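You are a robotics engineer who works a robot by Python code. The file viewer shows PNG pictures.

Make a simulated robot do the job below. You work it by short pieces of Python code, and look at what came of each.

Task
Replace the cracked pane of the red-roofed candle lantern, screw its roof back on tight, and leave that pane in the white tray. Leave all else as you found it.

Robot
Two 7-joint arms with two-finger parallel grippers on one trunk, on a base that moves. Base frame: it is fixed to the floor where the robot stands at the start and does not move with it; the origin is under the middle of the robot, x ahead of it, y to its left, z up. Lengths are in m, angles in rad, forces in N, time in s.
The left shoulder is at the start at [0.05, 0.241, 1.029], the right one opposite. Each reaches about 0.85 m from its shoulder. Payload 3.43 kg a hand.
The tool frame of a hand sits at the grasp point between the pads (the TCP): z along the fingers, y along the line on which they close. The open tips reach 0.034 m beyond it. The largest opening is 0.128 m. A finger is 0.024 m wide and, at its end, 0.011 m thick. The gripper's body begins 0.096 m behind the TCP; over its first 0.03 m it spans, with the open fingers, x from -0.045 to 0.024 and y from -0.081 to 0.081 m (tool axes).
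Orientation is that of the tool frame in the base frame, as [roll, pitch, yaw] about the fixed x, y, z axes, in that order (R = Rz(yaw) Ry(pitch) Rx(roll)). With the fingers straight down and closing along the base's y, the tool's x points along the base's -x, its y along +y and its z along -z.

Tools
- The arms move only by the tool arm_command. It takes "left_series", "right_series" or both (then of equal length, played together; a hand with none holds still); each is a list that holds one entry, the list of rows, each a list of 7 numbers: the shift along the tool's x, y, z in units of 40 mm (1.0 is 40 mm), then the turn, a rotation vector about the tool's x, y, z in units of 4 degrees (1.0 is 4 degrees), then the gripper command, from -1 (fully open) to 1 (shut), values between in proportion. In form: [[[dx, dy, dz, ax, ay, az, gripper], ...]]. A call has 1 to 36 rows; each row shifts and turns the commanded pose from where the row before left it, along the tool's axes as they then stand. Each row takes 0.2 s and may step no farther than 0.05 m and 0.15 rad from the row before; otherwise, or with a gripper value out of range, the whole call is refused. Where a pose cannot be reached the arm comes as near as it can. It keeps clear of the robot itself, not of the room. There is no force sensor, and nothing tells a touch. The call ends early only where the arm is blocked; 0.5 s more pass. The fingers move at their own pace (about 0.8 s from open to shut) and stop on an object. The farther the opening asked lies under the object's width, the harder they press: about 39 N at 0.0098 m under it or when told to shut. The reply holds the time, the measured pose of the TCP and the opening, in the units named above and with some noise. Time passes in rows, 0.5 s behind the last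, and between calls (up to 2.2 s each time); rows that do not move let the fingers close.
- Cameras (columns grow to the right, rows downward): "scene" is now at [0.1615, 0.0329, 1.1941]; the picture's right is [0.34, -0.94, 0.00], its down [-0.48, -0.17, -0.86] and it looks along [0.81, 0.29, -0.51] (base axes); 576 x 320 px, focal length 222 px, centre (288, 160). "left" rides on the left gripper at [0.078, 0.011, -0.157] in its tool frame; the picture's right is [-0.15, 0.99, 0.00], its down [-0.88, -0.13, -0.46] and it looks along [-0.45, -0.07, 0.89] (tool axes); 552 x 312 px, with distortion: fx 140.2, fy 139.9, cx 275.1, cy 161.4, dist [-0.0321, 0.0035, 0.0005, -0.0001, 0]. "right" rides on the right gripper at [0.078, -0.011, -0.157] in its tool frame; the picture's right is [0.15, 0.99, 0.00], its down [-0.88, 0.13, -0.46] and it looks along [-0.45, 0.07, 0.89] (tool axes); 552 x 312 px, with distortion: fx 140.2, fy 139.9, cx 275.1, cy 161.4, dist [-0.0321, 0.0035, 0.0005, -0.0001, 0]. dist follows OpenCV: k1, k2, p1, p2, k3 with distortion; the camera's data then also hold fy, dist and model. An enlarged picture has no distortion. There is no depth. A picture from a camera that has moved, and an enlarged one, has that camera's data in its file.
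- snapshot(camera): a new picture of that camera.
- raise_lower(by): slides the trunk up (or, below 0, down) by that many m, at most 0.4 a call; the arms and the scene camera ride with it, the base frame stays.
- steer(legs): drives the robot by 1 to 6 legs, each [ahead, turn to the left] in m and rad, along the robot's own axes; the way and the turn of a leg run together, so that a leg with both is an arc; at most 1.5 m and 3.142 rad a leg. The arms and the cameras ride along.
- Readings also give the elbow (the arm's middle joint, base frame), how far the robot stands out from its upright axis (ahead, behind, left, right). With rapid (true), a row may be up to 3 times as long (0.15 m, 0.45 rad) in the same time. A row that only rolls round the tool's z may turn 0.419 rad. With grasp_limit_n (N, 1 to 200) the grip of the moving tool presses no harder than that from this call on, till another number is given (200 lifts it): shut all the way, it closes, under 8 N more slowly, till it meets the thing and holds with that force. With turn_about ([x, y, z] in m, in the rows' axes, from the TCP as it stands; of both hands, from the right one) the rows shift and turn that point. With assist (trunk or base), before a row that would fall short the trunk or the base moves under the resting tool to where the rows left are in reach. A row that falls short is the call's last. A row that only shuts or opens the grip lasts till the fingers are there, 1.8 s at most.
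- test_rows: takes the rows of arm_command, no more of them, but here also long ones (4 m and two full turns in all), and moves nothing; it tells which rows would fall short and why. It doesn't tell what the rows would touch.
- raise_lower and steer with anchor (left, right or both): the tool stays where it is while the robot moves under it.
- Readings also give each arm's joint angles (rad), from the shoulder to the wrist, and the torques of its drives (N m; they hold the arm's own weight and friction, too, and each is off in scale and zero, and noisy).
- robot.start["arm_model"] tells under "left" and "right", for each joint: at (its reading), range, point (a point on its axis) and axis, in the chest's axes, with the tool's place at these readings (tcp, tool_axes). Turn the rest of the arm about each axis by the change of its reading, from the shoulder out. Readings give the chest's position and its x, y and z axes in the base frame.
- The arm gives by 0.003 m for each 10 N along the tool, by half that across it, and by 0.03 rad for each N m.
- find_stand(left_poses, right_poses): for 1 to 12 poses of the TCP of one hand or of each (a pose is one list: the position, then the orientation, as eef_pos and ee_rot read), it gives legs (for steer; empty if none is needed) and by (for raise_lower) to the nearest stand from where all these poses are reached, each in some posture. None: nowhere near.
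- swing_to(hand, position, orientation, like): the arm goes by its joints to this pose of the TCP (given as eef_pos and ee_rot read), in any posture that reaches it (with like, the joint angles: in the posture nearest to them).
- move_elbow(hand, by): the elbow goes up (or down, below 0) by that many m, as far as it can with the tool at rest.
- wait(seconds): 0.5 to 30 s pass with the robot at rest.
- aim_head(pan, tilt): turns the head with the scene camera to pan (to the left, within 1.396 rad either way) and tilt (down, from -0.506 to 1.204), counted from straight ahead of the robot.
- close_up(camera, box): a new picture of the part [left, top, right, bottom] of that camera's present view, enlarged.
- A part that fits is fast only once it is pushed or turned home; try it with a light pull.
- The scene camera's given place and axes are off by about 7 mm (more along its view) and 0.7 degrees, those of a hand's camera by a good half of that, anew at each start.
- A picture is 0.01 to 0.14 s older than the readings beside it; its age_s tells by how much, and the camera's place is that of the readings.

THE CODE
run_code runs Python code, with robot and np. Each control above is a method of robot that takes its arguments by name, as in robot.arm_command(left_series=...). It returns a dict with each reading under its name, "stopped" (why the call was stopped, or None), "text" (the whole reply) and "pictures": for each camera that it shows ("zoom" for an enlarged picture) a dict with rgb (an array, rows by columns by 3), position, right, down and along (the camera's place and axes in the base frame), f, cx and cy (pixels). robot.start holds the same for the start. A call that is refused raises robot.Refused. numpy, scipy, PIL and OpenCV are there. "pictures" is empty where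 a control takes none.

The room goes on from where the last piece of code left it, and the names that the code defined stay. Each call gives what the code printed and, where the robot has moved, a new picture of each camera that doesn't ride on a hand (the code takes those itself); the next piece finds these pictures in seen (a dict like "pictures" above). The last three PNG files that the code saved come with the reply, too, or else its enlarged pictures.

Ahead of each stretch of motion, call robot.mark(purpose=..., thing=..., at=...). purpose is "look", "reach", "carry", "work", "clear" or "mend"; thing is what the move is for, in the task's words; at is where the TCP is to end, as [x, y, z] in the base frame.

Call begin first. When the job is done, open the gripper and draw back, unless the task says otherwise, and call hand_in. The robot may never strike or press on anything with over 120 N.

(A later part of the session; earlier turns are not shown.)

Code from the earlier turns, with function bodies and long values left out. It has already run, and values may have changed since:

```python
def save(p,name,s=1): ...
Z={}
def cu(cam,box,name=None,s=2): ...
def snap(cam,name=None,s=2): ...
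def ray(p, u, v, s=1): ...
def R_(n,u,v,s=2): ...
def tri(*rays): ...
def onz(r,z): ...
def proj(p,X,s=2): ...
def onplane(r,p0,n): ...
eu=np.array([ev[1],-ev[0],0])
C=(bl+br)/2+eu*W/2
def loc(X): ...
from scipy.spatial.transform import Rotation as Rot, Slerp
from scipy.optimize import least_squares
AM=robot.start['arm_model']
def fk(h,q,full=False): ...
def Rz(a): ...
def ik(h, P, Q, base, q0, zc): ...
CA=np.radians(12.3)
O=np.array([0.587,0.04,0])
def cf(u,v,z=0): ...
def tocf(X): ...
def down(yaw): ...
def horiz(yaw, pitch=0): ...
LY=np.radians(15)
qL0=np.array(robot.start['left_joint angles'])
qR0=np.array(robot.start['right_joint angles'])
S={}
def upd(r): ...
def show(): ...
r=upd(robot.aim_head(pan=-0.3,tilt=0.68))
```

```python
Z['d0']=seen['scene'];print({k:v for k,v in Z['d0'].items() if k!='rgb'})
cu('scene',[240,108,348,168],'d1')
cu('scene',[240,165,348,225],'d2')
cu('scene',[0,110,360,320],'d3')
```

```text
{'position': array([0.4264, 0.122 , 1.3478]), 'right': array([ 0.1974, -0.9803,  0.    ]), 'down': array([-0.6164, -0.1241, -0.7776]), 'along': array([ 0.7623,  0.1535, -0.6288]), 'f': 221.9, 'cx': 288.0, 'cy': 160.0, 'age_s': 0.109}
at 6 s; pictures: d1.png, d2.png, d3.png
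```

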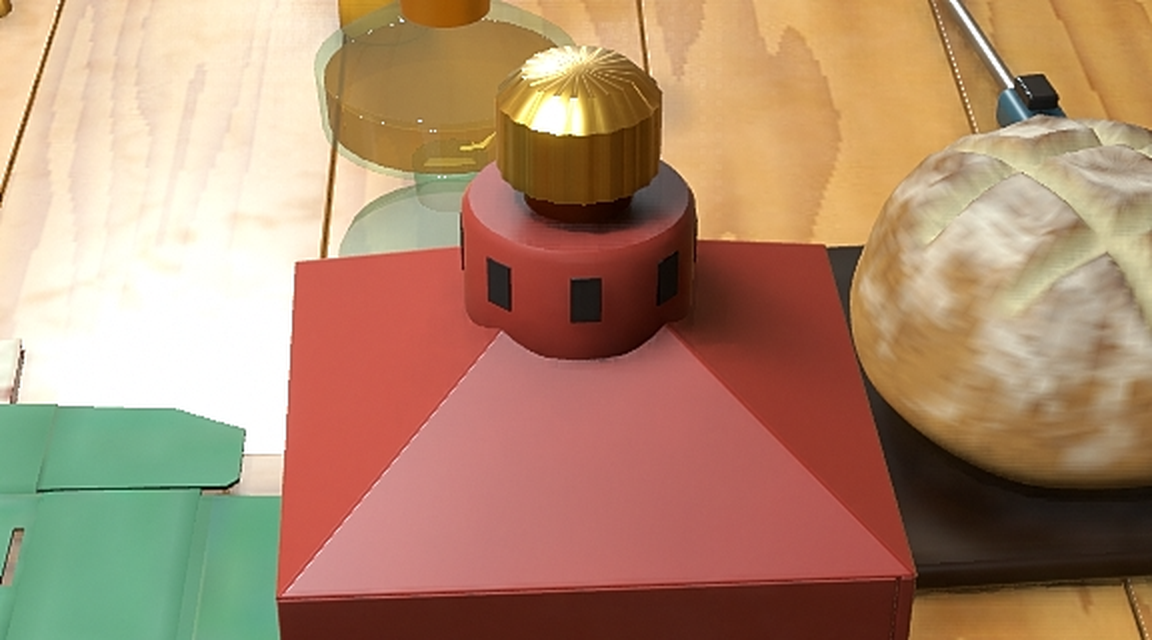

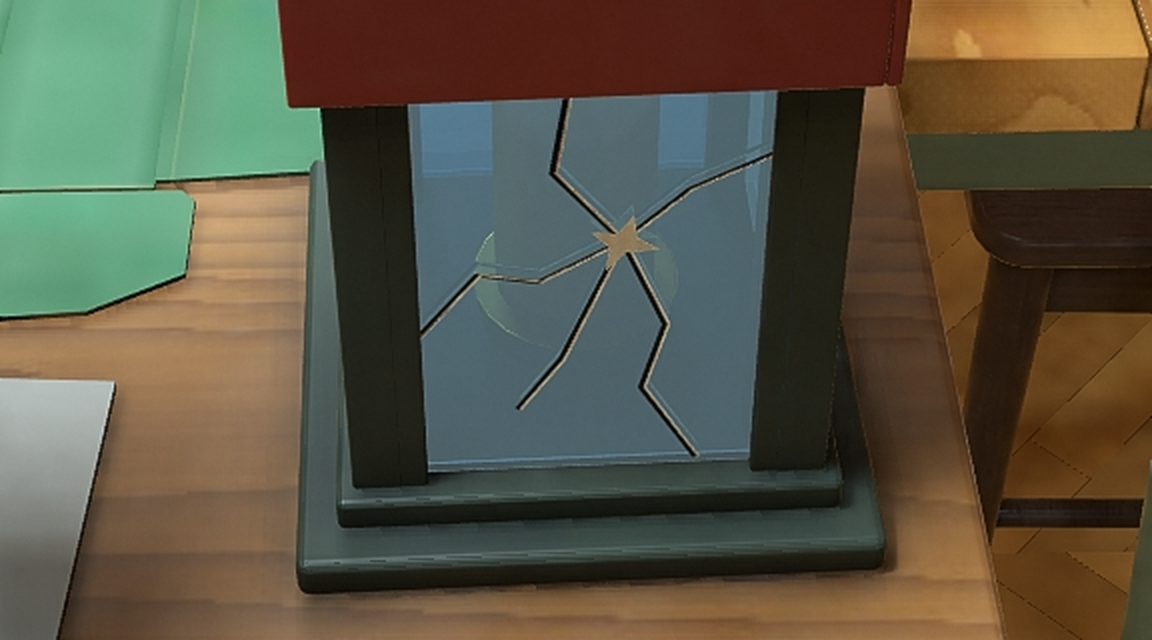

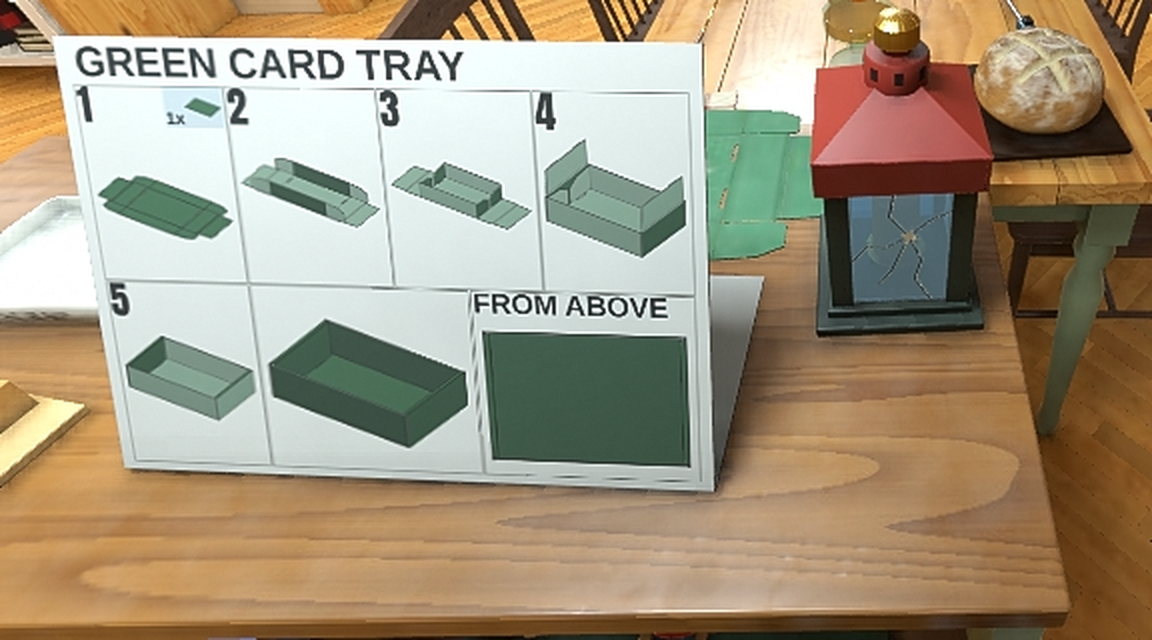

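```python
CAMOF={}
for n in ['a1','a2','a6','b2','d0','d1','d2','d3']: CAMOF[n]='scene'
for n in ['a4','a5','b1']: CAMOF[n]='left'
for n in ['a3','b3']: CAMOF[n]='right'
GRP={n:(CAMOF[n]+('0' if n[0] in 'ab' else 'd')) for n in CAMOF}
def corr(p,e,g=None):
    Rm=np.array([p['right'],p['down'],p['along']],float).T
    U,_,Vt=np.linalg.svd(Rm);Rm=U@Vt
    e=np.array(e)+(0 if g is None else g)
    q=dict(p);R2=Rm@Rot.from_rotvec(e[3:]).as_matrix()
    q['position']=np.array(p['position'])+Rm@e[:3];q['right'],q['down'],q['along']=R2.T
    return q
OBS=[] # (pic, landmark, u, v, sigma px)
def ob(lm,*a,sig=2.5):
    for n,u,v in a: OBS.append((n,lm,u,v,sig))
ob('T_FR',('a6',697,381),('a5',378,447),('a3',566,376),('d3',1071,612))
ob('signBR',('a6',522,330),('a5',646,437),('d3',716,490))
ob('signBL',('a4',833,294),('b2',858,508),('b1',148,331),('d3',124,466))
ob('signTL',('a4',1003,490),('d3',54,37))
ob('signTR',('a6',541,107),('d3',704,44))
ob('signFoot',('a2',163,446),('d2',115,382))
ob('pTN',('b1',978,265),('b2',245,139),('b3',895,427))
ob('pTF',('b1',822,467),('b2',516,80),('b3',735,545))
ob('hNL',('b1',545,145),('b2',363,528),('b3',553,205))
ob('hNR',('b1',345,175),('b2',524,560),('b3',402,186))
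ob('hFR',('b1',277,362),('b2',793,440),('d3',88,405))
ob('trayNL',('b1',724,382),('b2',518,308),('b3',603,430),sig=5)
ob('star',('a2',574,217),('d2',624,241))
ob('crk1',('a2',485,396),('d2',519,408))
ob('crk2',('a2',584,381),('d2',644,386))
ob('crk3',('a2',459,245),('d2',477,276))
ob('crk4',('a2',524,146),('d2',554,173))
ob('T_card',('a2',237,366),('d2',195,195),sig=4)
# lantern landmarks: (su,sv,half-width param,z param)
LM={'baseL':(-1,1,'wb','z0'),'baseR':(-1,-1,'wb','z0'),'postL':(-1,1,'wp','zp'),'postR':(-1,-1,'wp','zp'),
    'skBL':(-1,1,'ws','zs0'),'skBR':(-1,-1,'ws','zs0'),'skTL':(-1,1,'ws','zs1'),'skTR':(-1,-1,'ws','zs1'),'skTLb':(1,1,'ws','zs1'),'skTRb':(1,-1,'ws','zs1')}
ob('baseL',('a2',296,549),('d2',299,593),sig=4);ob('baseR',('a2',776,567),('d2',885,569),sig=4)
ob('postL',('a2',347,463),('d2',353,487));ob('postR',('a2',729,476),('d2',826,468))
ob('skBL',('a1',323,570),('d2',287,108));ob('skBR',('a1',794,578),('d2',902,84))
ob('skTL',('a1',323,456),('d1',277,599));ob('skTR',('a1',803,460),('d1',916,575))
ob('skTLb',('d1',296,262));ob('skTRb',('d1',825,245),('a1',772,372))
PAR=dict(H=0.876,cx=0.836,cy=0.19,yaw=0.26,wb=0.07,wp=0.056,ws=0.062,zp=0.022,zs0=0.149,zs1=0.179)
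PTS={}
ERR={c:np.zeros(6) for c in('scene','left','right')};GE={}
def lmpos(lm,par,pts):
    if lm in LM:
        su,sv,w,z=LM[lm];zz=0 if z=='z0' else par[z]
        return np.array([par['cx'],par['cy'],par['H']])+Rz(par['yaw'])@np.array([su*par[w],sv*par[w],zz])
    return pts[lm]
EXTRA=[]
def BA(verbose=True):
    free=sorted({o[1] for o in OBS if o[1] not in LM})
    for lm in free:
        if lm not in PTS:
            rs=[ray(corr(Z[o[0]],ERR[CAMOF[o[0]]]),o[2],o[3],2) for o in OBS if o[1]==lm]
            PTS[lm]=tri(*rs)[0] if len(rs)>1 else onz(rs[0],PAR['H'])
    pk=list(PAR);gs=sorted({GRP[o[0]] for o in OBS});cs=list(ERR)
    x0=np.r_[[PAR[k] for k in pk],np.concatenate([ERR[c] for c in cs]),np.concatenate([GE.get(g,np.zeros(6)) for g in gs]),np.concatenate([PTS[l] for l in free])]
    def un(x):
        i=len(pk);par=dict(zip(pk,x[:i]));err={c:x[i+6*j:i+6*j+6] for j,c in enumerate(cs)};i+=6*len(cs)
        ge={g:x[i+6*j:i+6*j+6] for j,g in enumerate(gs)};i+=6*len(gs)
        return par,err,ge,{l:x[i+3*j:i+3*j+3] for j,l in enumerate(free)}
    pics=sorted({o[0] for o in OBS})
    def f(x):
        par,err,ge,pts=un(x);P={n:corr(Z[n],err[CAMOF[n]],ge[GRP[n]]) for n in pics}
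        r=[(proj(P[n],lmpos(lm,par,pts))-[u,v])/sg for n,lm,u,v,sg in OBS]
        for c in cs:
            k=1 if c=='scene' else .6
            r.append(err[c]/(k*np.array([.004,.004,.007,.008,.008,.008])))
        for g in gs: r.append(ge[g]/np.array([.001]*3+[.002]*3))
        r.append([(pts[l][2]-par['H'])/.001 for l in free if l.startswith('T_')])
        for fn in EXTRA: r.append(fn(par,pts,P))
        return np.concatenate(r)
    s=least_squares(f,x0,x_scale=0.01,loss='soft_l1',f_scale=2.0)
    par,err,ge,pts=un(s.x);PAR.update(par);ERR.update(err);GE.update(ge);PTS.update(pts)
    sd=np.sqrt(np.diag(np.linalg.pinv(s.jac.T@s.jac)))
    if verbose:
        print('cost',s.cost,{k:(round(float(PAR[k]),4),round(float(sd[i]),4)) for i,k in enumerate(pk)});print(ERR)
        res=s.fun[:2*len(OBS)].reshape(-1,2)
        for o,rr in zip(OBS,res):
            if np.linalg.norm(rr)>2: print('  big',o,rr*o[4])
def PC(n): return corr(Z[n],ERR[CAMOF[n]],GE.get(GRP[n]))
def RC(n,u,v): return ray(PC(n),u,v,2)
BA()
for k,v in PTS.items(): print(k,v,tocf(v))
```

```text
cost 15.828090365625869 {'H': (0.8811, 0.004), 'cx': (0.8275, 0.0041), 'cy': (0.1959, 0.0032), 'yaw': (0.248, 0.0049), 'wb': (0.0696, 0.0007), 'wp': (0.0559, 0.0005), 'ws': (0.0618, 0.0005), 'zp': (0.0217, 0.0009), 'zs0': (0.1483, 0.0013), 'zs1': (0.1783, 0.0014)}
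{'scene': array([ 0.001 ,  0.0039, -0.0068,  0.0079, -0.0154,  0.0046]), 'left': array([-0.0002,  0.0013, -0.0047, -0.002 ,  0.0013,  0.0012]), 'right': array([ 0.001 ,  0.0001,  0.004 ,  0.0034, -0.0023,  0.0029])}
  big ('b3', 'hNR', 402, 186, 2.5) [4.6258 2.0446]
T_FR [0.5837 0.044  0.8809] [-0.0024  0.0046  0.8809]
T_card [0.8667 0.3126 0.8814] [0.3313 0.2067 0.8814]
crk1 [0.7732 0.1988 0.9239] [0.2158 0.1155 0.9239]
crk2 [0.7806 0.1711 0.9294] [0.217  0.0868 0.9294]
crk3 [0.7696 0.2069 0.9699] [0.2139 0.1241 0.9699]
crk4 [0.7761 0.1909 0.9978] [0.217  0.1072 0.9978]
hFR [0.5701 0.7722 0.8874] [0.1395 0.719  0.8874]
hNL [0.461  0.8673 0.884 ] [0.0531 0.8351 0.884 ]
hNR [0.4601 0.7641 0.8884] [0.0303 0.7345 0.8884]
pTF [0.5607 0.8301 1.0389] [0.1426 0.7775 1.0389]
pTN [0.4743 0.8278 1.039 ] [0.0577 0.7937 1.039 ]
signBL [0.5391 0.695  0.8841] [0.0928 0.6502 0.8841]
signBR [0.6078 0.2795 0.8829] [0.0714 0.2296 0.8829]
signFoot [0.796  0.311  0.8821] [0.2619 0.2202 0.8821]
signTL [0.6839 0.7129 1.147 ] [0.238  0.6368 1.147 ]
signTR [0.7543 0.3027 1.1446] [0.2194 0.2211 1.1446]
star [0.7777 0.176  0.9787] [0.2152 0.0922 0.9787]
trayNL [0.6109 1.0113 0.9031] [0.2302 0.9439 0.9031]
at 6 s; pictures: none, as the robot has not moved
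```

```python
from scipy.interpolate import PchipInterpolator, CubicSpline
def RM(e): return Rot.from_euler('xyz',e).as_matrix()
def EU(Q): return Rot.from_matrix(Q).as_euler('xyz')
def meas(n=6):
    rs=[robot.snapshot(camera='left') for _ in range(n)]
    upd(rs[-1]);out={}
    for h in('left','right'):
        P=np.array([r[h+'_eef_pos'] for r in rs]);Q=Rot.from_euler('xyz',[r[h+'_ee_rot'] for r in rs]).mean().as_matrix()
        out[h]=(P.mean(0),Q,P.std(0))
    return out
r=robot.snapshot(camera='left');print(r.keys());print(r['text'])
```

```text
dict_keys(['stopped', 'text', 'taken', 'pictures'])
taken
at 6 s; pictures: none, as the robot has not moved
```

```python
for i in range(3):
    p=robot.snapshot(camera='left')['pictures']['left'];print(p['position'],p['along'])
def pose(h): return np.array(S[h+'_eef_pos'],float),RM(S[h+'_ee_rot'])
def gcmd(gap): return float(np.clip(1-2*gap/0.128,-1,1))
CMD={h:pose(h) for h in('left','right')};GR={'left':-1.0,'right':-1.0}
def sync(h): CMD[h]=pose(h)
def plan(h,wps,n=None,v=0.04,w=0.135,start=None,smooth=True):
    # wps: list of (P,Q,grip or None); returns list of (P,Q,g)
    P0,Q0=start or CMD[h]
    Ps=[np.array(P0,float)];Qs=[Q0];Gs=[GR[h]]
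    for wp in wps:
        Ps.append(np.array(wp[0],float));Qs.append(Qs[-1] if wp[1] is None else wp[1]);Gs.append(Gs[-1] if len(wp)<3 or wp[2] is None else wp[2])
    c=[max(np.linalg.norm(Ps[i+1]-Ps[i])/v,Rot.from_matrix(Qs[i].T@Qs[i+1]).magnitude()/w,1e-3) for i in range(len(wps))]
    t=np.r_[0,np.cumsum(c)]
    if n is None: n=int(np.ceil(t[-1]*1.08+0.6))
    s=np.arange(1,n+1)/n
    a=min(0.45,1.0/n)   # ease at both ends
    e=np.where(s<a,s*s/(2*a),np.where(s>1-a,1-a-(1-s)**2/(2*a),s-a/2))/(1-a)
    tt=np.clip(e*t[-1],0,t[-1])
    PP=PchipInterpolator(t,np.array(Ps))(tt) if (smooth and len(Ps)>2) else np.array([np.interp(tt,t,np.array(Ps)[:,k]) for k in range(3)]).T
    QQ=Slerp(t,Rot.from_matrix(Qs))(tt).as_matrix()
    return list(zip(PP,QQ,np.interp(tt,t,Gs)))
def rows(h,traj,start=None):
    P,Q=start or CMD[h];out=[]
    for P2,Q2,g in traj:
        out.append([float(x) for x in np.r_[Q.T@(P2-P)/0.04,np.degrees(Rot.from_matrix(Q.T@Q2).as_rotvec())/4,g]]);P,Q=P2,Q2
    return out
def mkargs(left=None,right=None):
    n=max(len(left or []),len(right or []));a={}
    for h,t in(('left',left),('right',right)):
        if t: a[h+'_series']=[rows(h,list(t)+[t[-1]]*(n-len(t)))]
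    return a
def test(left=None,right=None):
    a=mkargs(left,right)
    for k,v in a.items():
        x=np.array(v[0]);print(k,len(x),'max step',np.linalg.norm(x[:,:3],axis=1).max()*.04,np.radians(np.linalg.norm(x[:,3:6],axis=1).max()*4))
    print(robot.test_rows(**a)['text'])
def go(left=None,right=None,quiet=False,**kw):
    r=upd(robot.arm_command(**mkargs(left,right),**kw))
    for h,t in(('left',left),('right',right)):
        if t:
            CMD[h]=(t[-1][0].copy(),t[-1][1].copy());GR[h]=float(t[-1][2])
            P,Q=pose(h)
            print(h,'at',P,'err',P-CMD[h][0],'rot err',Rot.from_matrix(Q@CMD[h][1].T).as_rotvec(),'gap',S[h+'_finger_gap'])
            if not quiet: print('   q',S[h+'_joint angles'],'tq',S[h+'_joint torques'],'elbow',S[h+'_elbow'])
    return r
def LP(u,v,z): return np.array([PAR['cx'],PAR['cy'],PAR['H']])+Rz(PAR['yaw'])@np.array([u,v,z])
def hb(yaw,pitch=0): return horiz(yaw,pitch)@Rz(np.pi)   # camera below
LY=PAR['yaw']
QH=hb(LY,0.2)
tl=plan('left',[(cf(0.0,0.25,1.2),hb(0.38,0.9)),(LP(-0.22,0.01,0.15),hb(LY,0.3)),(LP(-0.145,0,0.118),QH)])
test(left=tl)
b=S['robot x, y, heading'];zc=S['chest position'][2]
q=np.array(S['left_joint angles'])
for P,Q,g in tl:
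    q,e,el=ik('left',P,Q,b,q,zc);print(tocf(P),q,round(e,4),tocf(el))
```

```text
[0.4255 0.4236 1.4957] [ 0.4289  0.1544 -0.8901]
[0.4255 0.4236 1.4957] [ 0.4289  0.1544 -0.8901]
[0.4255 0.4236 1.4957] [ 0.4289  0.1544 -0.8901]
left_series 15 max step 0.04388679397363447 0.11760577226637066
left hand would fall short: row 7, 8, 9, 10, 11, 12, 13 (row 7: the arm would meet the robot's body; short by 0.036 m and 0.105 rad; another posture of the arm reaches the last pose; with assist the robot looks for a place from which the rows are in reach)
[-0.0009  0.404   1.3277] [ 2.712   0.6226 -1.9787  1.4709  2.4001 -1.9323  0.8126] 0.0 [-0.2503  0.5328  1.4313]
[-0.0034  0.3729  1.305 ] [ 2.7529  0.6577 -1.9505  1.6771  2.3723 -1.771   0.9235] 0.0 [-0.2648  0.5379  1.4306]
[-0.0045  0.3426  1.2816] [ 2.7852  0.6681 -1.9255  1.8593  2.325  -1.6149  1.0382] 0.0 [-0.2738  0.5379  1.4324]
[-0.0042  0.3132  1.2576] [ 2.8126  0.6514 -1.9051  2.0221  2.2573 -1.4626  1.1673] 0.0 [-0.2783  0.532   1.4379]
[-0.003   0.2849  1.2329] [ 2.8384  0.6025 -1.8907  2.1664  2.165  -1.3152  1.3224] 0.0 [-0.2786  0.5185  1.448 ]
[-0.0008  0.2577  1.2076] [ 2.8657  0.5141 -1.883   2.2907  2.0412 -1.1776  1.5172] 0.0 [-0.2751  0.4943  1.4629]
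[0.0019 0.2304 1.1808] [ 2.8879  0.3829 -1.8775  2.3866  1.8856 -1.0588  1.7619] 0.0 [-0.2666  0.4574  1.4796]
[0.0049 0.2002 1.1509] [ 2.8978  0.1914 -1.8601  2.4469  1.6871 -0.9885  2.0772] 0.0 [-0.2503  0.4018  1.4934]
[0.0093 0.1696 1.1197] [ 2.8857 -0.0419 -1.8328  2.4599  1.4778 -1.0102  2.4093] 0.0 [-0.2268  0.3332  1.4934]
[0.0162 0.1417 1.0891] [ 2.8665 -0.2845 -1.822   2.4262  1.3153 -1.0946  2.6763] 0.0 [-0.2053  0.2631  1.4756]
[0.0266 0.1195 1.0611] [ 2.3641 -0.3814 -1.8439  2.3609  1.0607 -1.6149  2.6617] 0.0001 [-0.0858  0.2692  1.392 ]
[0.0417 0.1059 1.0376] [ 1.9172 -0.3814 -1.9528  2.2844  0.7065 -1.9661  2.4781] 0.0001 [-0.0226  0.2884  1.2842]
[0.0654 0.1004 1.0196] [ 1.8089 -0.3814 -2.0582  2.1975  0.5325 -1.9786  2.4217] 0.0 [-0.0144  0.2916  1.2531]
[0.1025 0.0963 1.0052] [ 1.7881 -0.3814 -2.1464  2.0784  0.4427 -1.889   2.411 ] 0.0 [-0.013   0.2929  1.2459]
[0.1232 0.0963 0.9991] [ 1.7796 -0.3779 -2.1876  2.0154  0.4022 -1.8378  2.4085] 0.0 [-0.0122  0.2946  1.243 ]
at 6 s; pictures: scene
```

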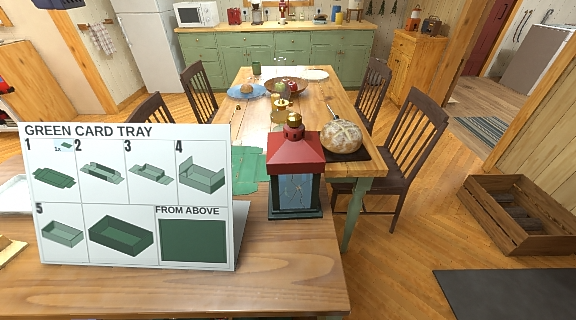

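```python
b=S['robot x, y, heading'];zc=S['chest position'][2]
def W(h,q):
    P,Q,pts=fk(h,q,True);Rb=Rz(b[2]);t=np.array([b[0],b[1],zc]);return Rb@P+t,Rb@Q,[Rb@p+t for p in pts]
for pitch in(0.35,0.55):
  for nm,P in(('pre',LP(-0.06,0,0.10)-hb(LY,pitch)[:,2]*0.06),('hold',LP(-0.06,0,0.10))):
    for q0 in([0.7,-0.15,-1.45,1.6,-0.65,-1.3,1.35],[1.3,-0.15,-1.7,1.9,0,-1.5,1.8],[1.8,-0.3,-2.1,2.0,0.4,-1.8,2.4]):
        q,e,el=ik('left',P,hb(LY,pitch),b,np.array(q0),zc);print(pitch,nm,q,round(e,4),tocf(el),'wrist',tocf(W('left',q)[2][5]))
q0=np.array(S['left_joint angles'])
q1,e,el=ik('left',LP(-0.06,0,0.10)-hb(LY,.5)[:,2]*0.07,hb(LY,.5),b,np.array([1.0,-0.1,-1.5,1.9,-0.3,-1.5,1.6]),zc);print(q1,e)
for s in np.linspace(0,1,11):
    P,Q,pts=W('left',q0+(q1-q0)*s);print(round(s,1),'tip',tocf(P+.034*Q[:,2]),'wrist',tocf(pts[5]),'elbow',tocf(pts[3]))
```

```text
0.35 pre [ 0.6744 -0.0597 -1.3759  1.9761 -0.4706 -1.652   1.0904] 0.0 [-0.1174  0.3591  0.9575] wrist [-0.0697  0.0899  1.0826]
0.35 pre [ 1.3041 -0.0672 -1.7881  1.976   0.0538 -1.791   1.7314] 0.0 [-0.0204  0.3852  1.1105] wrist [-0.0697  0.0899  1.0827]
0.35 pre [ 1.8083 -0.262  -2.0837  1.9758  0.4888 -1.6401  2.2663] 0.0 [-0.0112  0.3287  1.2557] wrist [-0.0697  0.0899  1.0827]
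0.35 hold [ 0.7259 -0.0612 -1.3289  1.7852 -0.4098 -1.4795  1.1422] 0.0 [-0.1052  0.3624  0.9686] wrist [-0.0134  0.0918  1.062 ]
0.35 hold [ 1.2981 -0.0552 -1.7913  1.7851  0.0437 -1.5899  1.7217] 0.0 [-0.0215  0.3887  1.1086] wrist [-0.0134  0.0918  1.0621]
0.35 hold [ 1.7702 -0.2577 -2.1538  1.7849  0.4388 -1.4621  2.2302] 0.0 [-0.009   0.3314  1.2436] wrist [-0.0134  0.0918  1.0621]
0.55 pre [ 0.728  -0.1459 -1.229   1.9558 -0.2366 -1.7862  0.9753] 0.0 [-0.099   0.3378  0.9735] wrist [-0.044   0.0908  1.1358]
0.55 pre [ 1.3416 -0.0533 -1.6201  1.9557  0.324  -1.7574  1.6247] 0.0 [-0.0174  0.39    1.1248] wrist [-0.044   0.0908  1.1359]
0.55 pre [ 1.8335 -0.157  -1.93    1.9556  0.6913 -1.5026  2.0747] 0.0 [-0.0141  0.3592  1.2678] wrist [-0.044   0.0908  1.1359]
0.55 hold [ 0.761  -0.1227 -1.2144  1.7696 -0.1912 -1.594   1.0187] 0.0 [-0.0929  0.347   0.9796] wrist [0.0071 0.0925 1.1045]
0.55 hold [ 1.322  -0.0467 -1.6632  1.7695  0.2903 -1.5644  1.5997] 0.0 [-0.0194  0.3917  1.118 ] wrist [0.0071 0.0925 1.1045]
0.55 hold [ 1.7829 -0.178  -2.0261  1.7693  0.6349 -1.3417  2.0414] 0.0 [-0.0103  0.3545  1.2508] wrist [0.0071 0.0925 1.1045]
[ 1.0307 -0.0633 -1.4656  1.9961 -0.0099 -1.8378  1.3363] 1.432915634198682e-05
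0.0 tip [0.0027 0.4186 1.3053] wrist [0.0025 0.4197 1.5753] elbow [-0.2385  0.5278  1.4317]
0.1 tip [0.0436 0.4398 1.2501] wrist [0.0547 0.3824 1.5137] elbow [-0.193   0.5221  1.4163]
0.2 tip [0.0821 0.4522 1.1992] wrist [0.0911 0.3438 1.4463] elbow [-0.15    0.5152  1.3925]
0.3 tip [0.1196 0.4512 1.1511] wrist [0.1109 0.3044 1.3776] elbow [-0.1111  0.5065  1.3607]
0.4 tip [0.1549 0.4336 1.1048] wrist [0.1146 0.265  1.3118] elbow [-0.0779  0.4957  1.3222]
0.5 tip [0.1848 0.398  1.0607] wrist [0.1038 0.2265 1.2528] elbow [-0.0518  0.4825  1.2782]
0.6 tip [0.2052 0.3461 1.0214] wrist [0.0811 0.1902 1.2036] elbow [-0.0338  0.4667  1.2304]
0.7 tip [0.2135 0.2823 0.9917] wrist [0.0498 0.1573 1.1662] elbow [-0.0246  0.4482  1.1807]
0.8 tip [0.2095 0.2137 0.9763] wrist [0.0135 0.129  1.1415] elbow [-0.0244  0.427   1.131 ]
0.9 tip [0.1957 0.1492 0.9785] wrist [-0.0243  0.1064  1.1292] elbow [-0.0331  0.4033  1.0832]
1.0 tip [0.1766 0.0981 0.9984] wrist [-0.0602  0.0903  1.1278] elbow [-0.05    0.3774  1.0392]
at 6 s; pictures: none, as the robot has not moved
```

```python
QH=hb(LY,0.5);PH=LP(-0.06,0,0.10)
tl=plan('left',[(cf(0.02,0.36,1.27),hb(0.40,1.45)),(cf(0.04,0.23,1.15),hb(0.25,1.2)),(cf(0.085,0.12,1.055),hb(0.22,0.85)),(PH-QH[:,2]*0.07,QH)],n=20)
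KY=LY+np.pi/2
y0=EU(CMD['right'][1])[2]-np.pi+2*np.pi
print(y0,KY)
def rollplan(h,P1,Q1,extra,n,g=None,via=[]):
    # straight/smooth path, the turn being about the tool's z by the long way 'extra' turns
    P0,Q0=CMD[h]
    rel=Q0.T@Q1;a=np.arctan2(rel[1,0],rel[0,0]);tot=a+2*np.pi*extra
    tr=plan(h,list(via)+[(P1,Q1@Rz(-a),g)],n=n)
    s=np.arange(1,n+1)/n;aa=min(.45,1.5/n)
    e=np.where(s<aa,s*s/(2*aa),np.where(s>1-aa,1-aa-(1-s)**2/(2*aa),s-aa/2))/(1-aa)
    print('roll',tot)
    return [(P,Q@Rz(tot*k),gg) for (P,Q,gg),k in zip(tr,e)]
tr=rollplan('right',LP(0,0,0.325),down(KY),1,20,g=gcmd(0.07),via=[(LP(-0.09,-0.01,0.40),None)])
test(left=tl,right=tr)
q=np.array(S['left_joint angles']);q2=np.array(S['right_joint angles'])
for (P,Q,g),(P2,Q2,g2) in zip(tl,tr):
    q,e,el=ik('left',P,Q,b,q,zc);q2,e2,el2=ik('right',P2,Q2,b,q2,zc);print(tocf(P+Q[:,2]*.034).round(3),tocf(P-Q[:,2]*.236).round(3),q.round(2),round(e,3),'|',q2.round(2),round(e2,3))
```

```text
0.49959265358979366 1.8188063352865007
roll 4.963971931264326
left_series 20 max step 0.03119034476146179 0.09367806517829337
right_series 20 max step 0.01845691865354526 0.2683228631308613
every row is in reach
[0.005 0.411 1.294] [0.    0.411 1.564] [ 2.68  0.6  -1.99  1.41  2.4  -1.97  0.77] 0.0 | [ 2.68  0.19 -1.73  1.2  -0.54  1.99 -1.89] 0.0
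[0.012 0.394 1.274] [-0.002  0.392  1.543] [ 2.68  0.61 -1.98  1.52  2.39 -1.87  0.81] 0.0 | [ 2.7   0.21 -1.81  1.22 -0.52  1.96 -1.71] 0.0
[0.019 0.376 1.253] [-0.005  0.372  1.522] [ 2.67  0.62 -1.97  1.61  2.37 -1.78  0.84] 0.0 | [ 2.72  0.22 -1.89  1.23 -0.5   1.93 -1.51] 0.0
[0.025 0.358 1.233] [-0.009  0.352  1.501] [ 2.66  0.61 -1.96  1.7   2.35 -1.69  0.88] 0.0 | [ 2.74  0.23 -1.98  1.24 -0.48  1.9  -1.31] 0.0
[0.03  0.339 1.214] [-0.014  0.332  1.481] [ 2.65  0.6  -1.95  1.78  2.33 -1.6   0.93] 0.0 | [ 2.76  0.23 -2.06  1.25 -0.46  1.87 -1.11] 0.0
[0.034 0.319 1.195] [-0.021  0.312  1.46 ] [ 2.64  0.58 -1.94  1.86  2.3  -1.51  0.98] 0.0 | [ 2.77  0.22 -2.15  1.25 -0.44  1.84 -0.91] 0.0
[0.037 0.298 1.177] [-0.027  0.292  1.439] [ 2.63  0.55 -1.94  1.93  2.27 -1.41  1.04] 0.0 | [ 2.79  0.21 -2.23  1.25 -0.42  1.8  -0.71] 0.0
[0.041 0.277 1.159] [-0.034  0.272  1.418] [ 2.62  0.51 -1.94  1.99  2.22 -1.32  1.1 ] 0.0 | [ 2.8   0.19 -2.32  1.25 -0.39  1.77 -0.51] 0.0
[0.045 0.256 1.141] [-0.04   0.252  1.397] [ 2.61  0.46 -1.93  2.04  2.17 -1.24  1.17] 0.0 | [ 2.8   0.17 -2.4   1.24 -0.35  1.74 -0.31] 0.0
[0.051 0.236 1.123] [-0.044  0.232  1.376] [ 2.6   0.4  -1.94  2.08  2.11 -1.15  1.24] 0.0 | [ 2.8   0.14 -2.48  1.24 -0.32  1.71 -0.1 ] 0.0
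[0.058 0.215 1.106] [-0.052  0.211  1.352] [ 2.6   0.32 -1.95  2.12  2.03 -1.06  1.35] 0.0 | [ 2.79  0.12 -2.55  1.23 -0.29  1.68  0.12] 0.0
[0.066 0.191 1.088] [-0.059  0.188  1.327] [ 2.61  0.22 -1.96  2.15  1.93 -0.97  1.5 ] 0.0 | [ 2.76  0.14 -2.55  1.21 -0.32  1.67  0.37] 0.0
[0.074 0.167 1.07 ] [-0.066  0.164  1.301] [ 2.61  0.1  -1.98  2.16  1.81 -0.89  1.67] 0.0 | [ 2.72  0.15 -2.55  1.2  -0.35  1.65  0.63] 0.0
[0.085 0.145 1.054] [-0.07   0.143  1.275] [ 2.61 -0.01 -2.    2.15  1.68 -0.85  1.83] 0.0 | [ 2.68  0.15 -2.55  1.18 -0.37  1.64  0.89] 0.0
[0.097 0.128 1.039] [-0.071  0.127  1.25 ] [ 2.6  -0.12 -2.01  2.13  1.54 -0.83  1.99] 0.0 | [ 2.64  0.15 -2.55  1.15 -0.39  1.63  1.14] 0.0
[0.111 0.118 1.027] [-0.071  0.117  1.225] [ 2.58 -0.2  -2.04  2.12  1.39 -0.84  2.15] 0.0 | [ 2.6   0.15 -2.55  1.12 -0.41  1.62  1.4 ] 0.0
[0.128 0.112 1.017] [-0.072  0.109  1.198] [ 2.55 -0.29 -2.07  2.11  1.23 -0.9   2.32] 0.0 | [ 2.55  0.14 -2.55  1.09 -0.42  1.61  1.66] 0.0
[0.147 0.105 1.008] [-0.07  0.1   1.17] [ 2.51 -0.37 -2.12  2.07  1.1  -0.97  2.46] 0.0 | [ 2.5   0.13 -2.55  1.04 -0.43  1.6   1.91] 0.0
[0.166 0.1   1.001] [-0.064  0.093  1.142] [ 2.33 -0.38 -2.13  2.03  0.95 -1.16  2.47] 0.0 | [ 2.45  0.12 -2.55  1.   -0.45  1.59  2.15] 0.0
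[0.177 0.098 0.998] [-0.06   0.09   1.128] [ 2.24 -0.38 -2.14  2.    0.87 -1.25  2.46] 0.0 | [ 2.43  0.11 -2.55  0.97 -0.45  1.59  2.23] 0.0
at 6 s; pictures: scene
```

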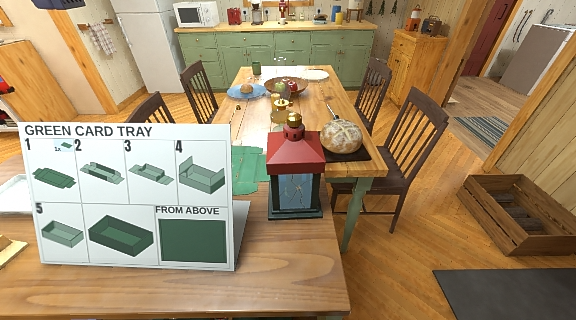

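```python
robot.mark(purpose='reach',thing='lantern body and roof knob',at=[float(x) for x in tr[-1][0]])
r=go(left=tl,right=tr,rapid=True)
snap('left','e1');snap('right','e2');snap('scene','e0')
```

```text
left at [0.7087 0.1681 1.0153] err [-0.001   0.002   0.0006] rot err [0.0054 0.0011 0.0028] gap 0.128
   q [1.874, -0.201, -1.974, 1.986, 0.677, -1.532, 2.162] tq [11.61, 3.37, 5.18, -0.95, -0.8, -0.55, -0.05] elbow [0.4974, 0.374, 1.2776]
right at [0.8287 0.1966 1.2059] err [ 0.0012  0.0007 -0.0002] rot err [ 0.0006 -0.0025 -0.0012] gap 0.0699
   q [2.323, 0.218, -2.246, 0.963, -0.73, 1.669, 2.353] tq [15.22, 1.25, 3.21, -4.31, 0.08, -0.07, 0.06] elbow [0.6629, -0.0497, 1.398]
at 12 s; pictures: scene, e1.png, e2.png, e0.png
```

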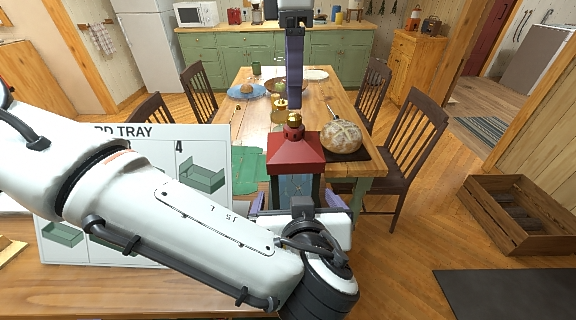

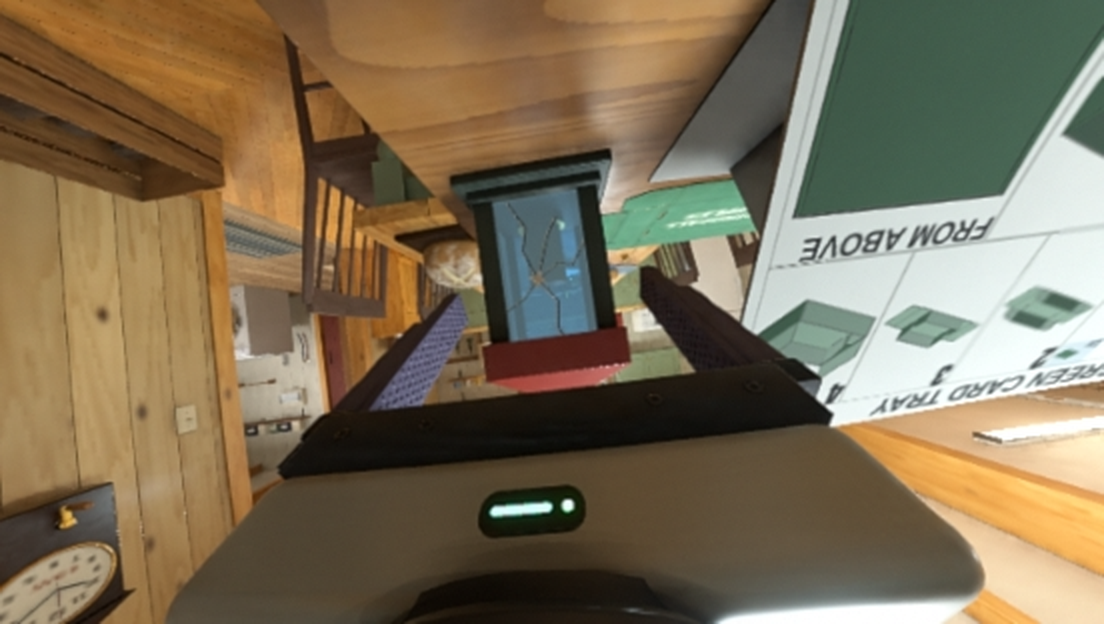

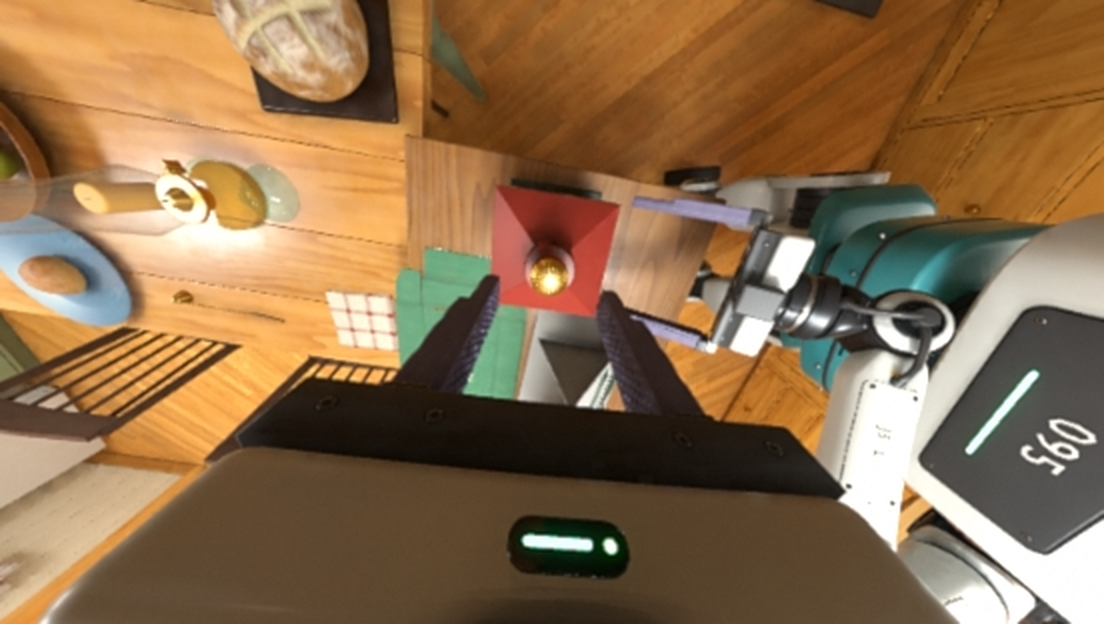

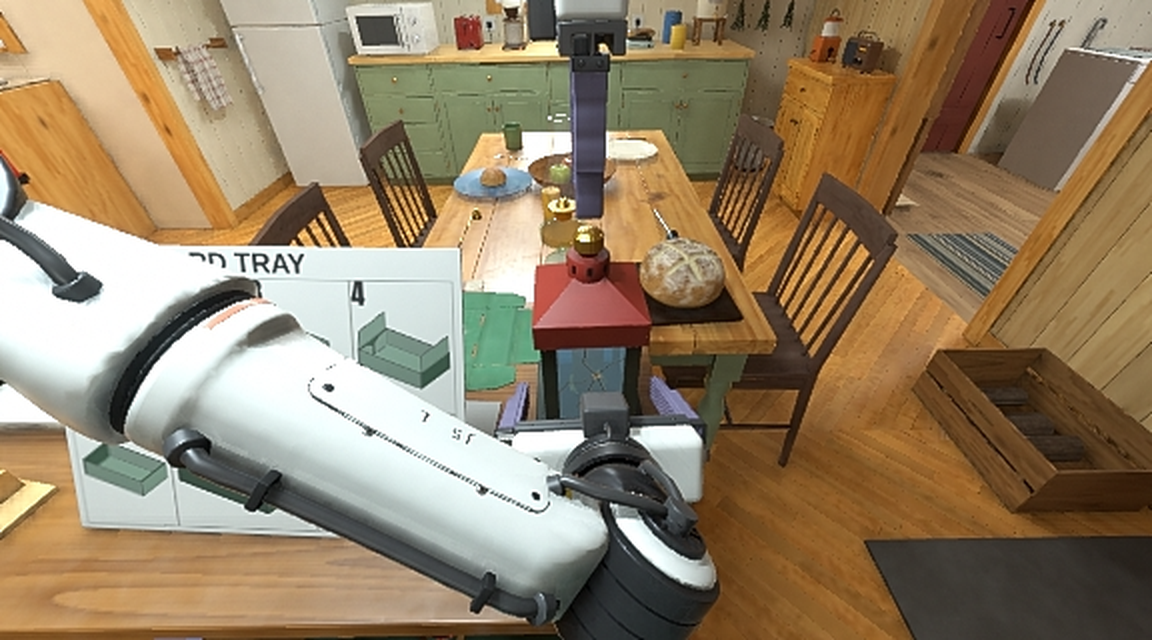

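```python
cu('left',[195,65,355,205],'e3')
cu('right',[215,80,345,170],'e4')
cu('scene',[240,85,348,145],'e5')
POSE={'e':{h:pose(h) for h in('left','right')}}
for n in['e3','e4','e5']: print(Z[n]['rgb'].shape,Z[n]['f'])
```

```text
(315, 552, 3) 307.5
(315, 552, 3) 480.0
(320, 576, 3) 1183.5
at 12 s; pictures: e3.png, e4.png, e5.png
```

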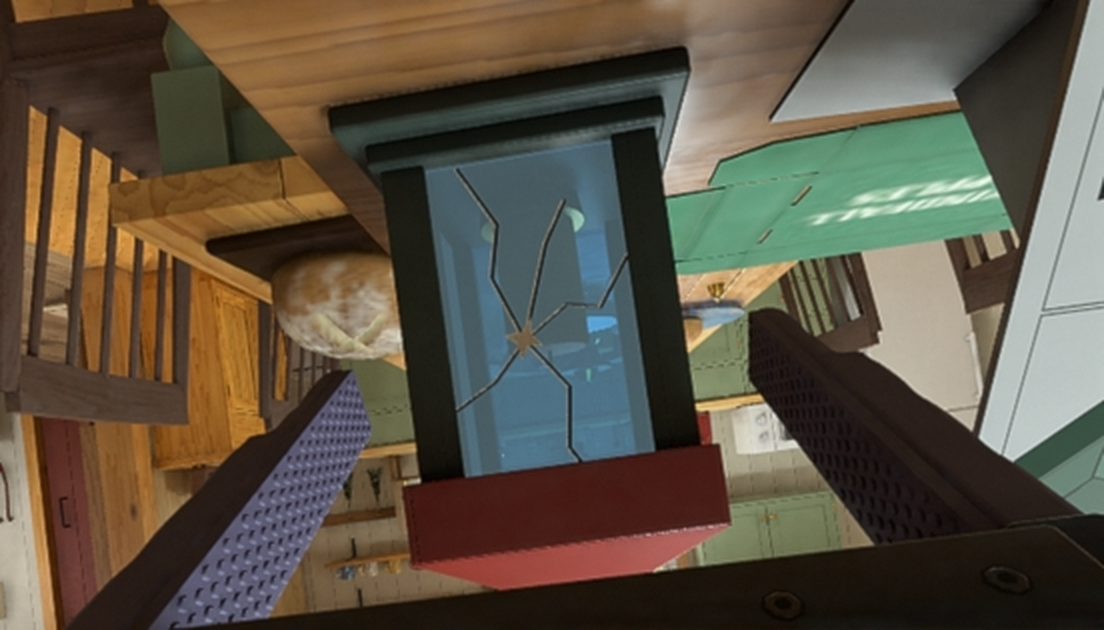

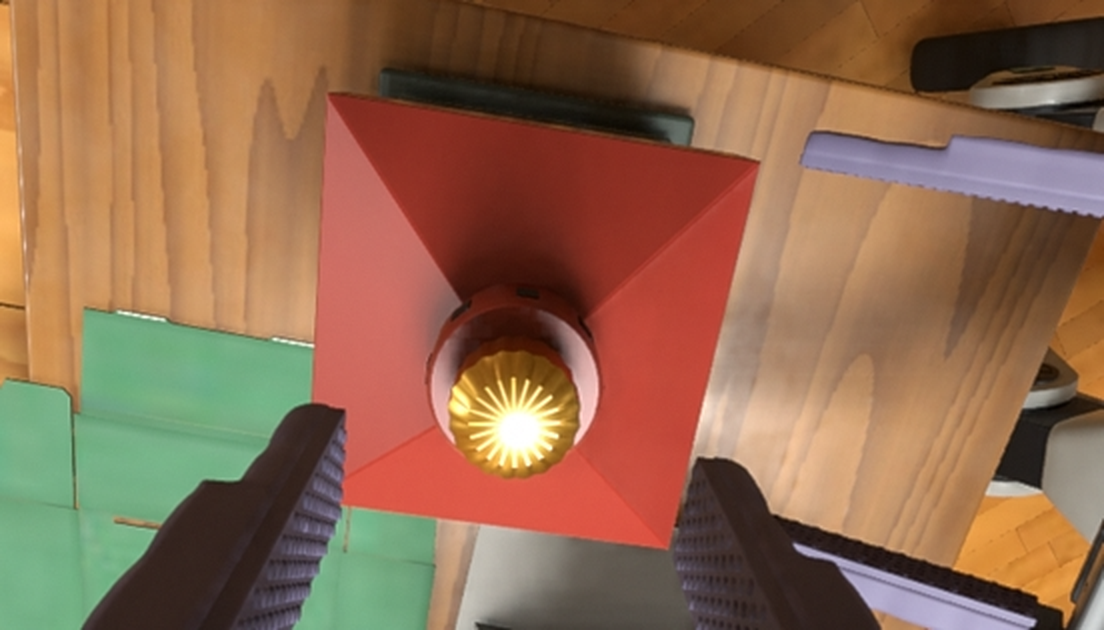

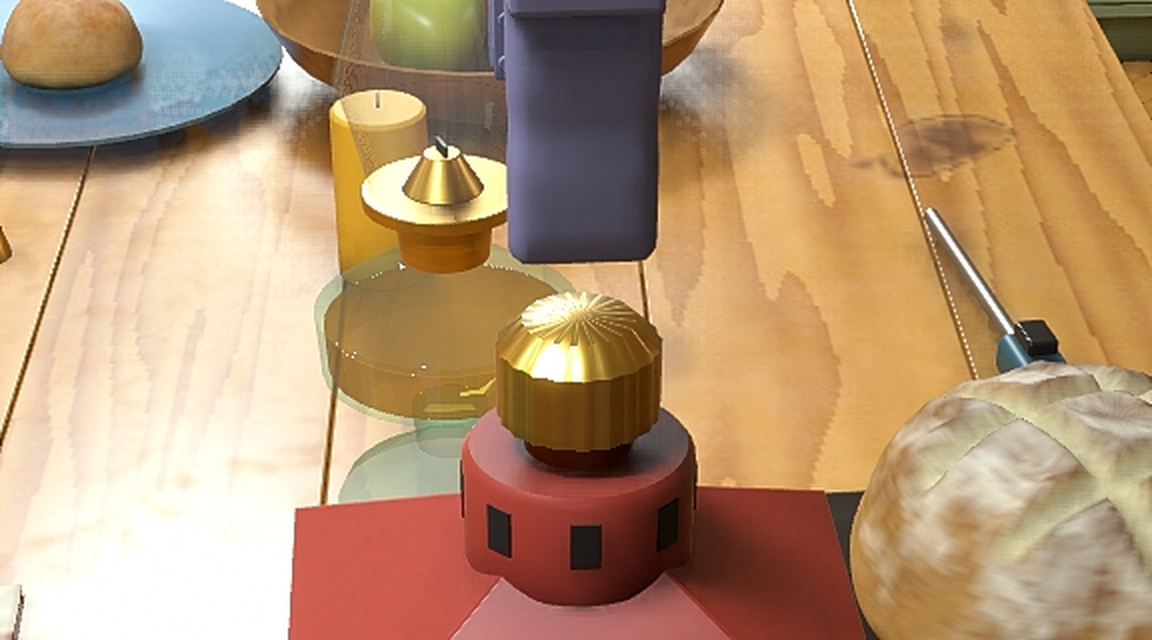

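```python
def reg(grp,**kw):
    for n,c in kw.items(): CAMOF[n]=c;GRP[n]=c+grp
reg('e',e0='scene',e5='scene',e1='left',e3='left',e2='right',e4='right')
ob('baseR',('e3',329,107),sig=3);ob('baseL',('e3',688,46),sig=3)
ob('postR',('e3',380,172));ob('postL',('e3',654,128))
ob('skBR',('e3',403,487),sig=1.5);ob('skBL',('e3',720,444),sig=1.5);ob('skTR',('e3',411,567),('e4',759,160),sig=2);ob('skTL',('e3',731,524),('e4',668,549),sig=2)
ob('skTRb',('e4',329,92),('e5',825,491),sig=2);ob('skTLb',('e5',296,508))
ob('star',('e3',524,340));ob('crk1',('e3',563,200));ob('crk2',('e3',494,224));ob('crk3',('e3',600,305));ob('crk4',('e3',569,386))
ob('signFoot',('e3',771,120))
ob('apex',('e4',514,421),('e5',578,311),('d1',578,64),('a1',576,101),sig=3)
BA()
def tp(g,h,x): P,Q=POSE[g][h];return P+Q@np.array(x)
for sx in(1,-1):
  for sy in(1,-1):
    print('L tip',sx,sy,proj(PC('e3'),tp('e','left',[.012*sx,.064*sy,.034])),proj(PC('e4'),tp('e','left',[.012*sx,.064*sy,.034])),' R tip',proj(PC('e4'),tp('e','right',[.012*sx,.035*sy,.034])),proj(PC('e5'),tp('e','right',[.012*sx,.046*sy,.034])))
print('apex',PTS['apex'],LP(0,0,0))
```

```text
cost 23.647428231483442 {'H': (0.8794, 0.0024), 'cx': (0.8283, 0.0018), 'cy': (0.1936, 0.0016), 'yaw': (0.2447, 0.0035), 'wb': (0.0694, 0.0005), 'wp': (0.0558, 0.0004), 'ws': (0.0617, 0.0004), 'zp': (0.0217, 0.0007), 'zs0': (0.1484, 0.001), 'zs1': (0.1784, 0.0011)}
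{'scene': array([ 0.002 ,  0.0052, -0.0051,  0.0083, -0.0134,  0.0062]), 'left': array([ 0.0002,  0.0014, -0.0014, -0.0031,  0.0011,  0.0026]), 'right': array([ 0.0012,  0.0009,  0.0072,  0.0046, -0.0022,  0.0043])}
L tip 1 1 [748.1209 319.1137] [729.4196 500.9075]  R tip [684.1908 456.4904] [650.9344 244.7087]
L tip 1 -1 [359.4477 374.6876] [814.0698 169.526 ]  R tip [339.0834 409.3426] [610.6962  41.4729]
L tip -1 1 [748.3713 387.9066] [711.207  517.6162]  R tip [659.7353 561.3069] [508.8402 249.0612]
L tip -1 -1 [379.2675 438.0339] [797.7929 169.0257]  R tip [332.4844 518.932 ] [490.242   44.9116]
apex [0.8288 0.1938 1.1368] [0.8283 0.1936 0.8794]
at 12 s; pictures: none, as the robot has not moved
```

```python
PAR['pad']=0.001;PAR['tipz']=0.034
FING=[('e3','e','left',(1,1,.064),(749,312)),('e3','e','left',(-1,1,.064),(749,380)),('e3','e','left',(1,-1,.064),(352,371)),('e3','e','left',(-1,-1,.064),(372,435)),
      ('e4','e','right',(1,1,.035),(697,459)),('e4','e','right',(1,-1,.035),(345,410)),
      ('e4','e','left',(-1,-1,.064),(800,164)),
      ('e5','e','right',(1,1,.045),(655,260)),('e5','e','right',(-1,1,.045),(510,263))]
def fing(par,pts,P):
    r=[]
    for n,g,h,(sx,sy,y),uv in FING:
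        r.append((proj(P[n],tp(g,h,[.012*sx,sy*(y+par['pad']),par['tipz']]))-uv)/(3 if CAMOF[n]==h else 6))
    r.append([(par['tipz']-.034)/.0007,(par['pad']-.001)/.001])
    return np.concatenate(r)
EXTRA[:]=[fing]
BA()
print(fing(PAR,PTS,{n:PC(n) for n in CAMOF}).round(1))
print('apex',PTS['apex'],LP(0,0,0))
def toL(X): return Rz(PAR['yaw']).T@(np.array(X)-LP(0,0,0))
eu=Rz(PAR['yaw'])[:,0];ev=Rz(PAR['yaw'])[:,1]
for k in['star','crk1','crk2','crk3','crk4','apex']: print(k,toL(PTS[k]))
for nm,n,uv,du in[('knob barrel top front','d1',(578,135),-.0165),('barrel bot front','d1',(578,204),-.0165),('chim top front','d1',(580,252),-.022),('chim bot front','d1',(582,359),-.023),('knobL','d1',(496,105),0),('knobR','d1',(662,105),0),('chimL','d1',(463,205),0),('chimR','d1',(696,205),0)]:
    print(nm,toL(onplane(RC(n,*uv),LP(du,0,0),eu)))
```

```text
cost 26.720540300829505 {'H': (0.881, 0.001), 'cx': (0.8299, 0.0006), 'cy': (0.1944, 0.0004), 'yaw': (0.2438, 0.0034), 'wb': (0.0694, 0.0004), 'wp': (0.0558, 0.0003), 'ws': (0.0618, 0.0003), 'zp': (0.0217, 0.0007), 'zs0': (0.1484, 0.0008), 'zs1': (0.1785, 0.0008), 'pad': (0.001, 0.0004), 'tipz': (0.0341, 0.0006)}
{'scene': array([ 0.0014,  0.003 , -0.0047,  0.0084, -0.0129,  0.0065]), 'left': array([ 0.0006,  0.0025, -0.0004, -0.0044,  0.0025,  0.0032]), 'right': array([-0.0002,  0.0005,  0.006 ,  0.002 , -0.0022,  0.0052])}
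  big ('b3', 'hNR', 402, 186, 2.5) [5.0762 2.403 ]
[ 0.4  0.3  0.5  0.8  0.4 -0.3  0.5 -0.3 -0.1 -0.8 -0.2 -0.3  0.5  0.2
 -0.3 -0.3  0.2 -0.   0.1  0. ]
apex [0.8305 0.1945 1.1383] [0.8299 0.1944 0.881 ]
star [-0.0526 -0.0072  0.0972]
crk1 [-0.0517  0.016   0.0427]
crk2 [-0.0512 -0.0127  0.048 ]
crk3 [-0.0525  0.0248  0.0881]
crk4 [-0.0513  0.0078  0.1172]
apex [ 0.0006 -0.      0.2573]
knob barrel top front [-0.0165  0.0011  0.2517]
barrel bot front [-0.0165  0.0011  0.2368]
chim top front [-0.022   0.001   0.2294]
chim bot front [-0.023   0.0006  0.2054]
knobL [-0.      0.0161  0.2498]
knobR [-0.     -0.0163  0.2487]
chimL [0.     0.0231 0.2279]
chimR [ 0.     -0.0237  0.2261]
at 12 s; pictures: none, as the robot has not moved
```

```python
LY=PAR['yaw'];QH=hb(LY,0.5);PH=LP(-0.064,0,0.10)
KY=LY+np.pi/2
PK=LP(0.0003,0,0.2675)
robot.mark(purpose='reach',thing='lantern body and roof knob',at=[float(x) for x in PK])
tl=plan('left',[(PH,QH)],n=5);tr=plan('right',[(PK,down(KY),gcmd(0.055))],n=5)
tl+=[(PH,QH,-1.0),(PH,QH,gcmd(0.105)),(PH,QH,gcmd(0.105)),(PH,QH,gcmd(0.105))]
tr+=[tr[-1],(PK,down(KY),gcmd(0.04)),(PK,down(KY),1.0),(PK,down(KY),1.0)]
r=go(left=tl,right=tr)
snap('left','f1');cu('right',[215,100,345,190],'f2');cu('scene',[240,100,348,160],'f3')
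```

```text
left at [0.7677 0.1785 0.9806] err [-0.0001 -0.0004 -0.0004] rot err [-0.0021  0.0013  0.0037] gap 0.1119
   q [1.78, -0.204, -2.058, 1.768, 0.585, -1.363, 2.093] tq [12.36, 2.25, 5.42, -1.25, -0.9, -0.5, -0.05] elbow [0.5015, 0.3763, 1.2494]
right at [0.8295 0.1955 1.1487] err [-0.0007  0.0011  0.0002] rot err [ 0.0004 -0.0015  0.002 ] gap 0.0313
   q [2.265, 0.284, -2.229, 1.122, -0.801, 1.541, 2.423] tq [14.82, 0.41, 4.1, -5.15, -0.19, -0.16, -0.09] elbow [0.6818, -0.0646, 1.3821]
at 14 s; pictures: scene, f1.png, f2.png, f3.png
```

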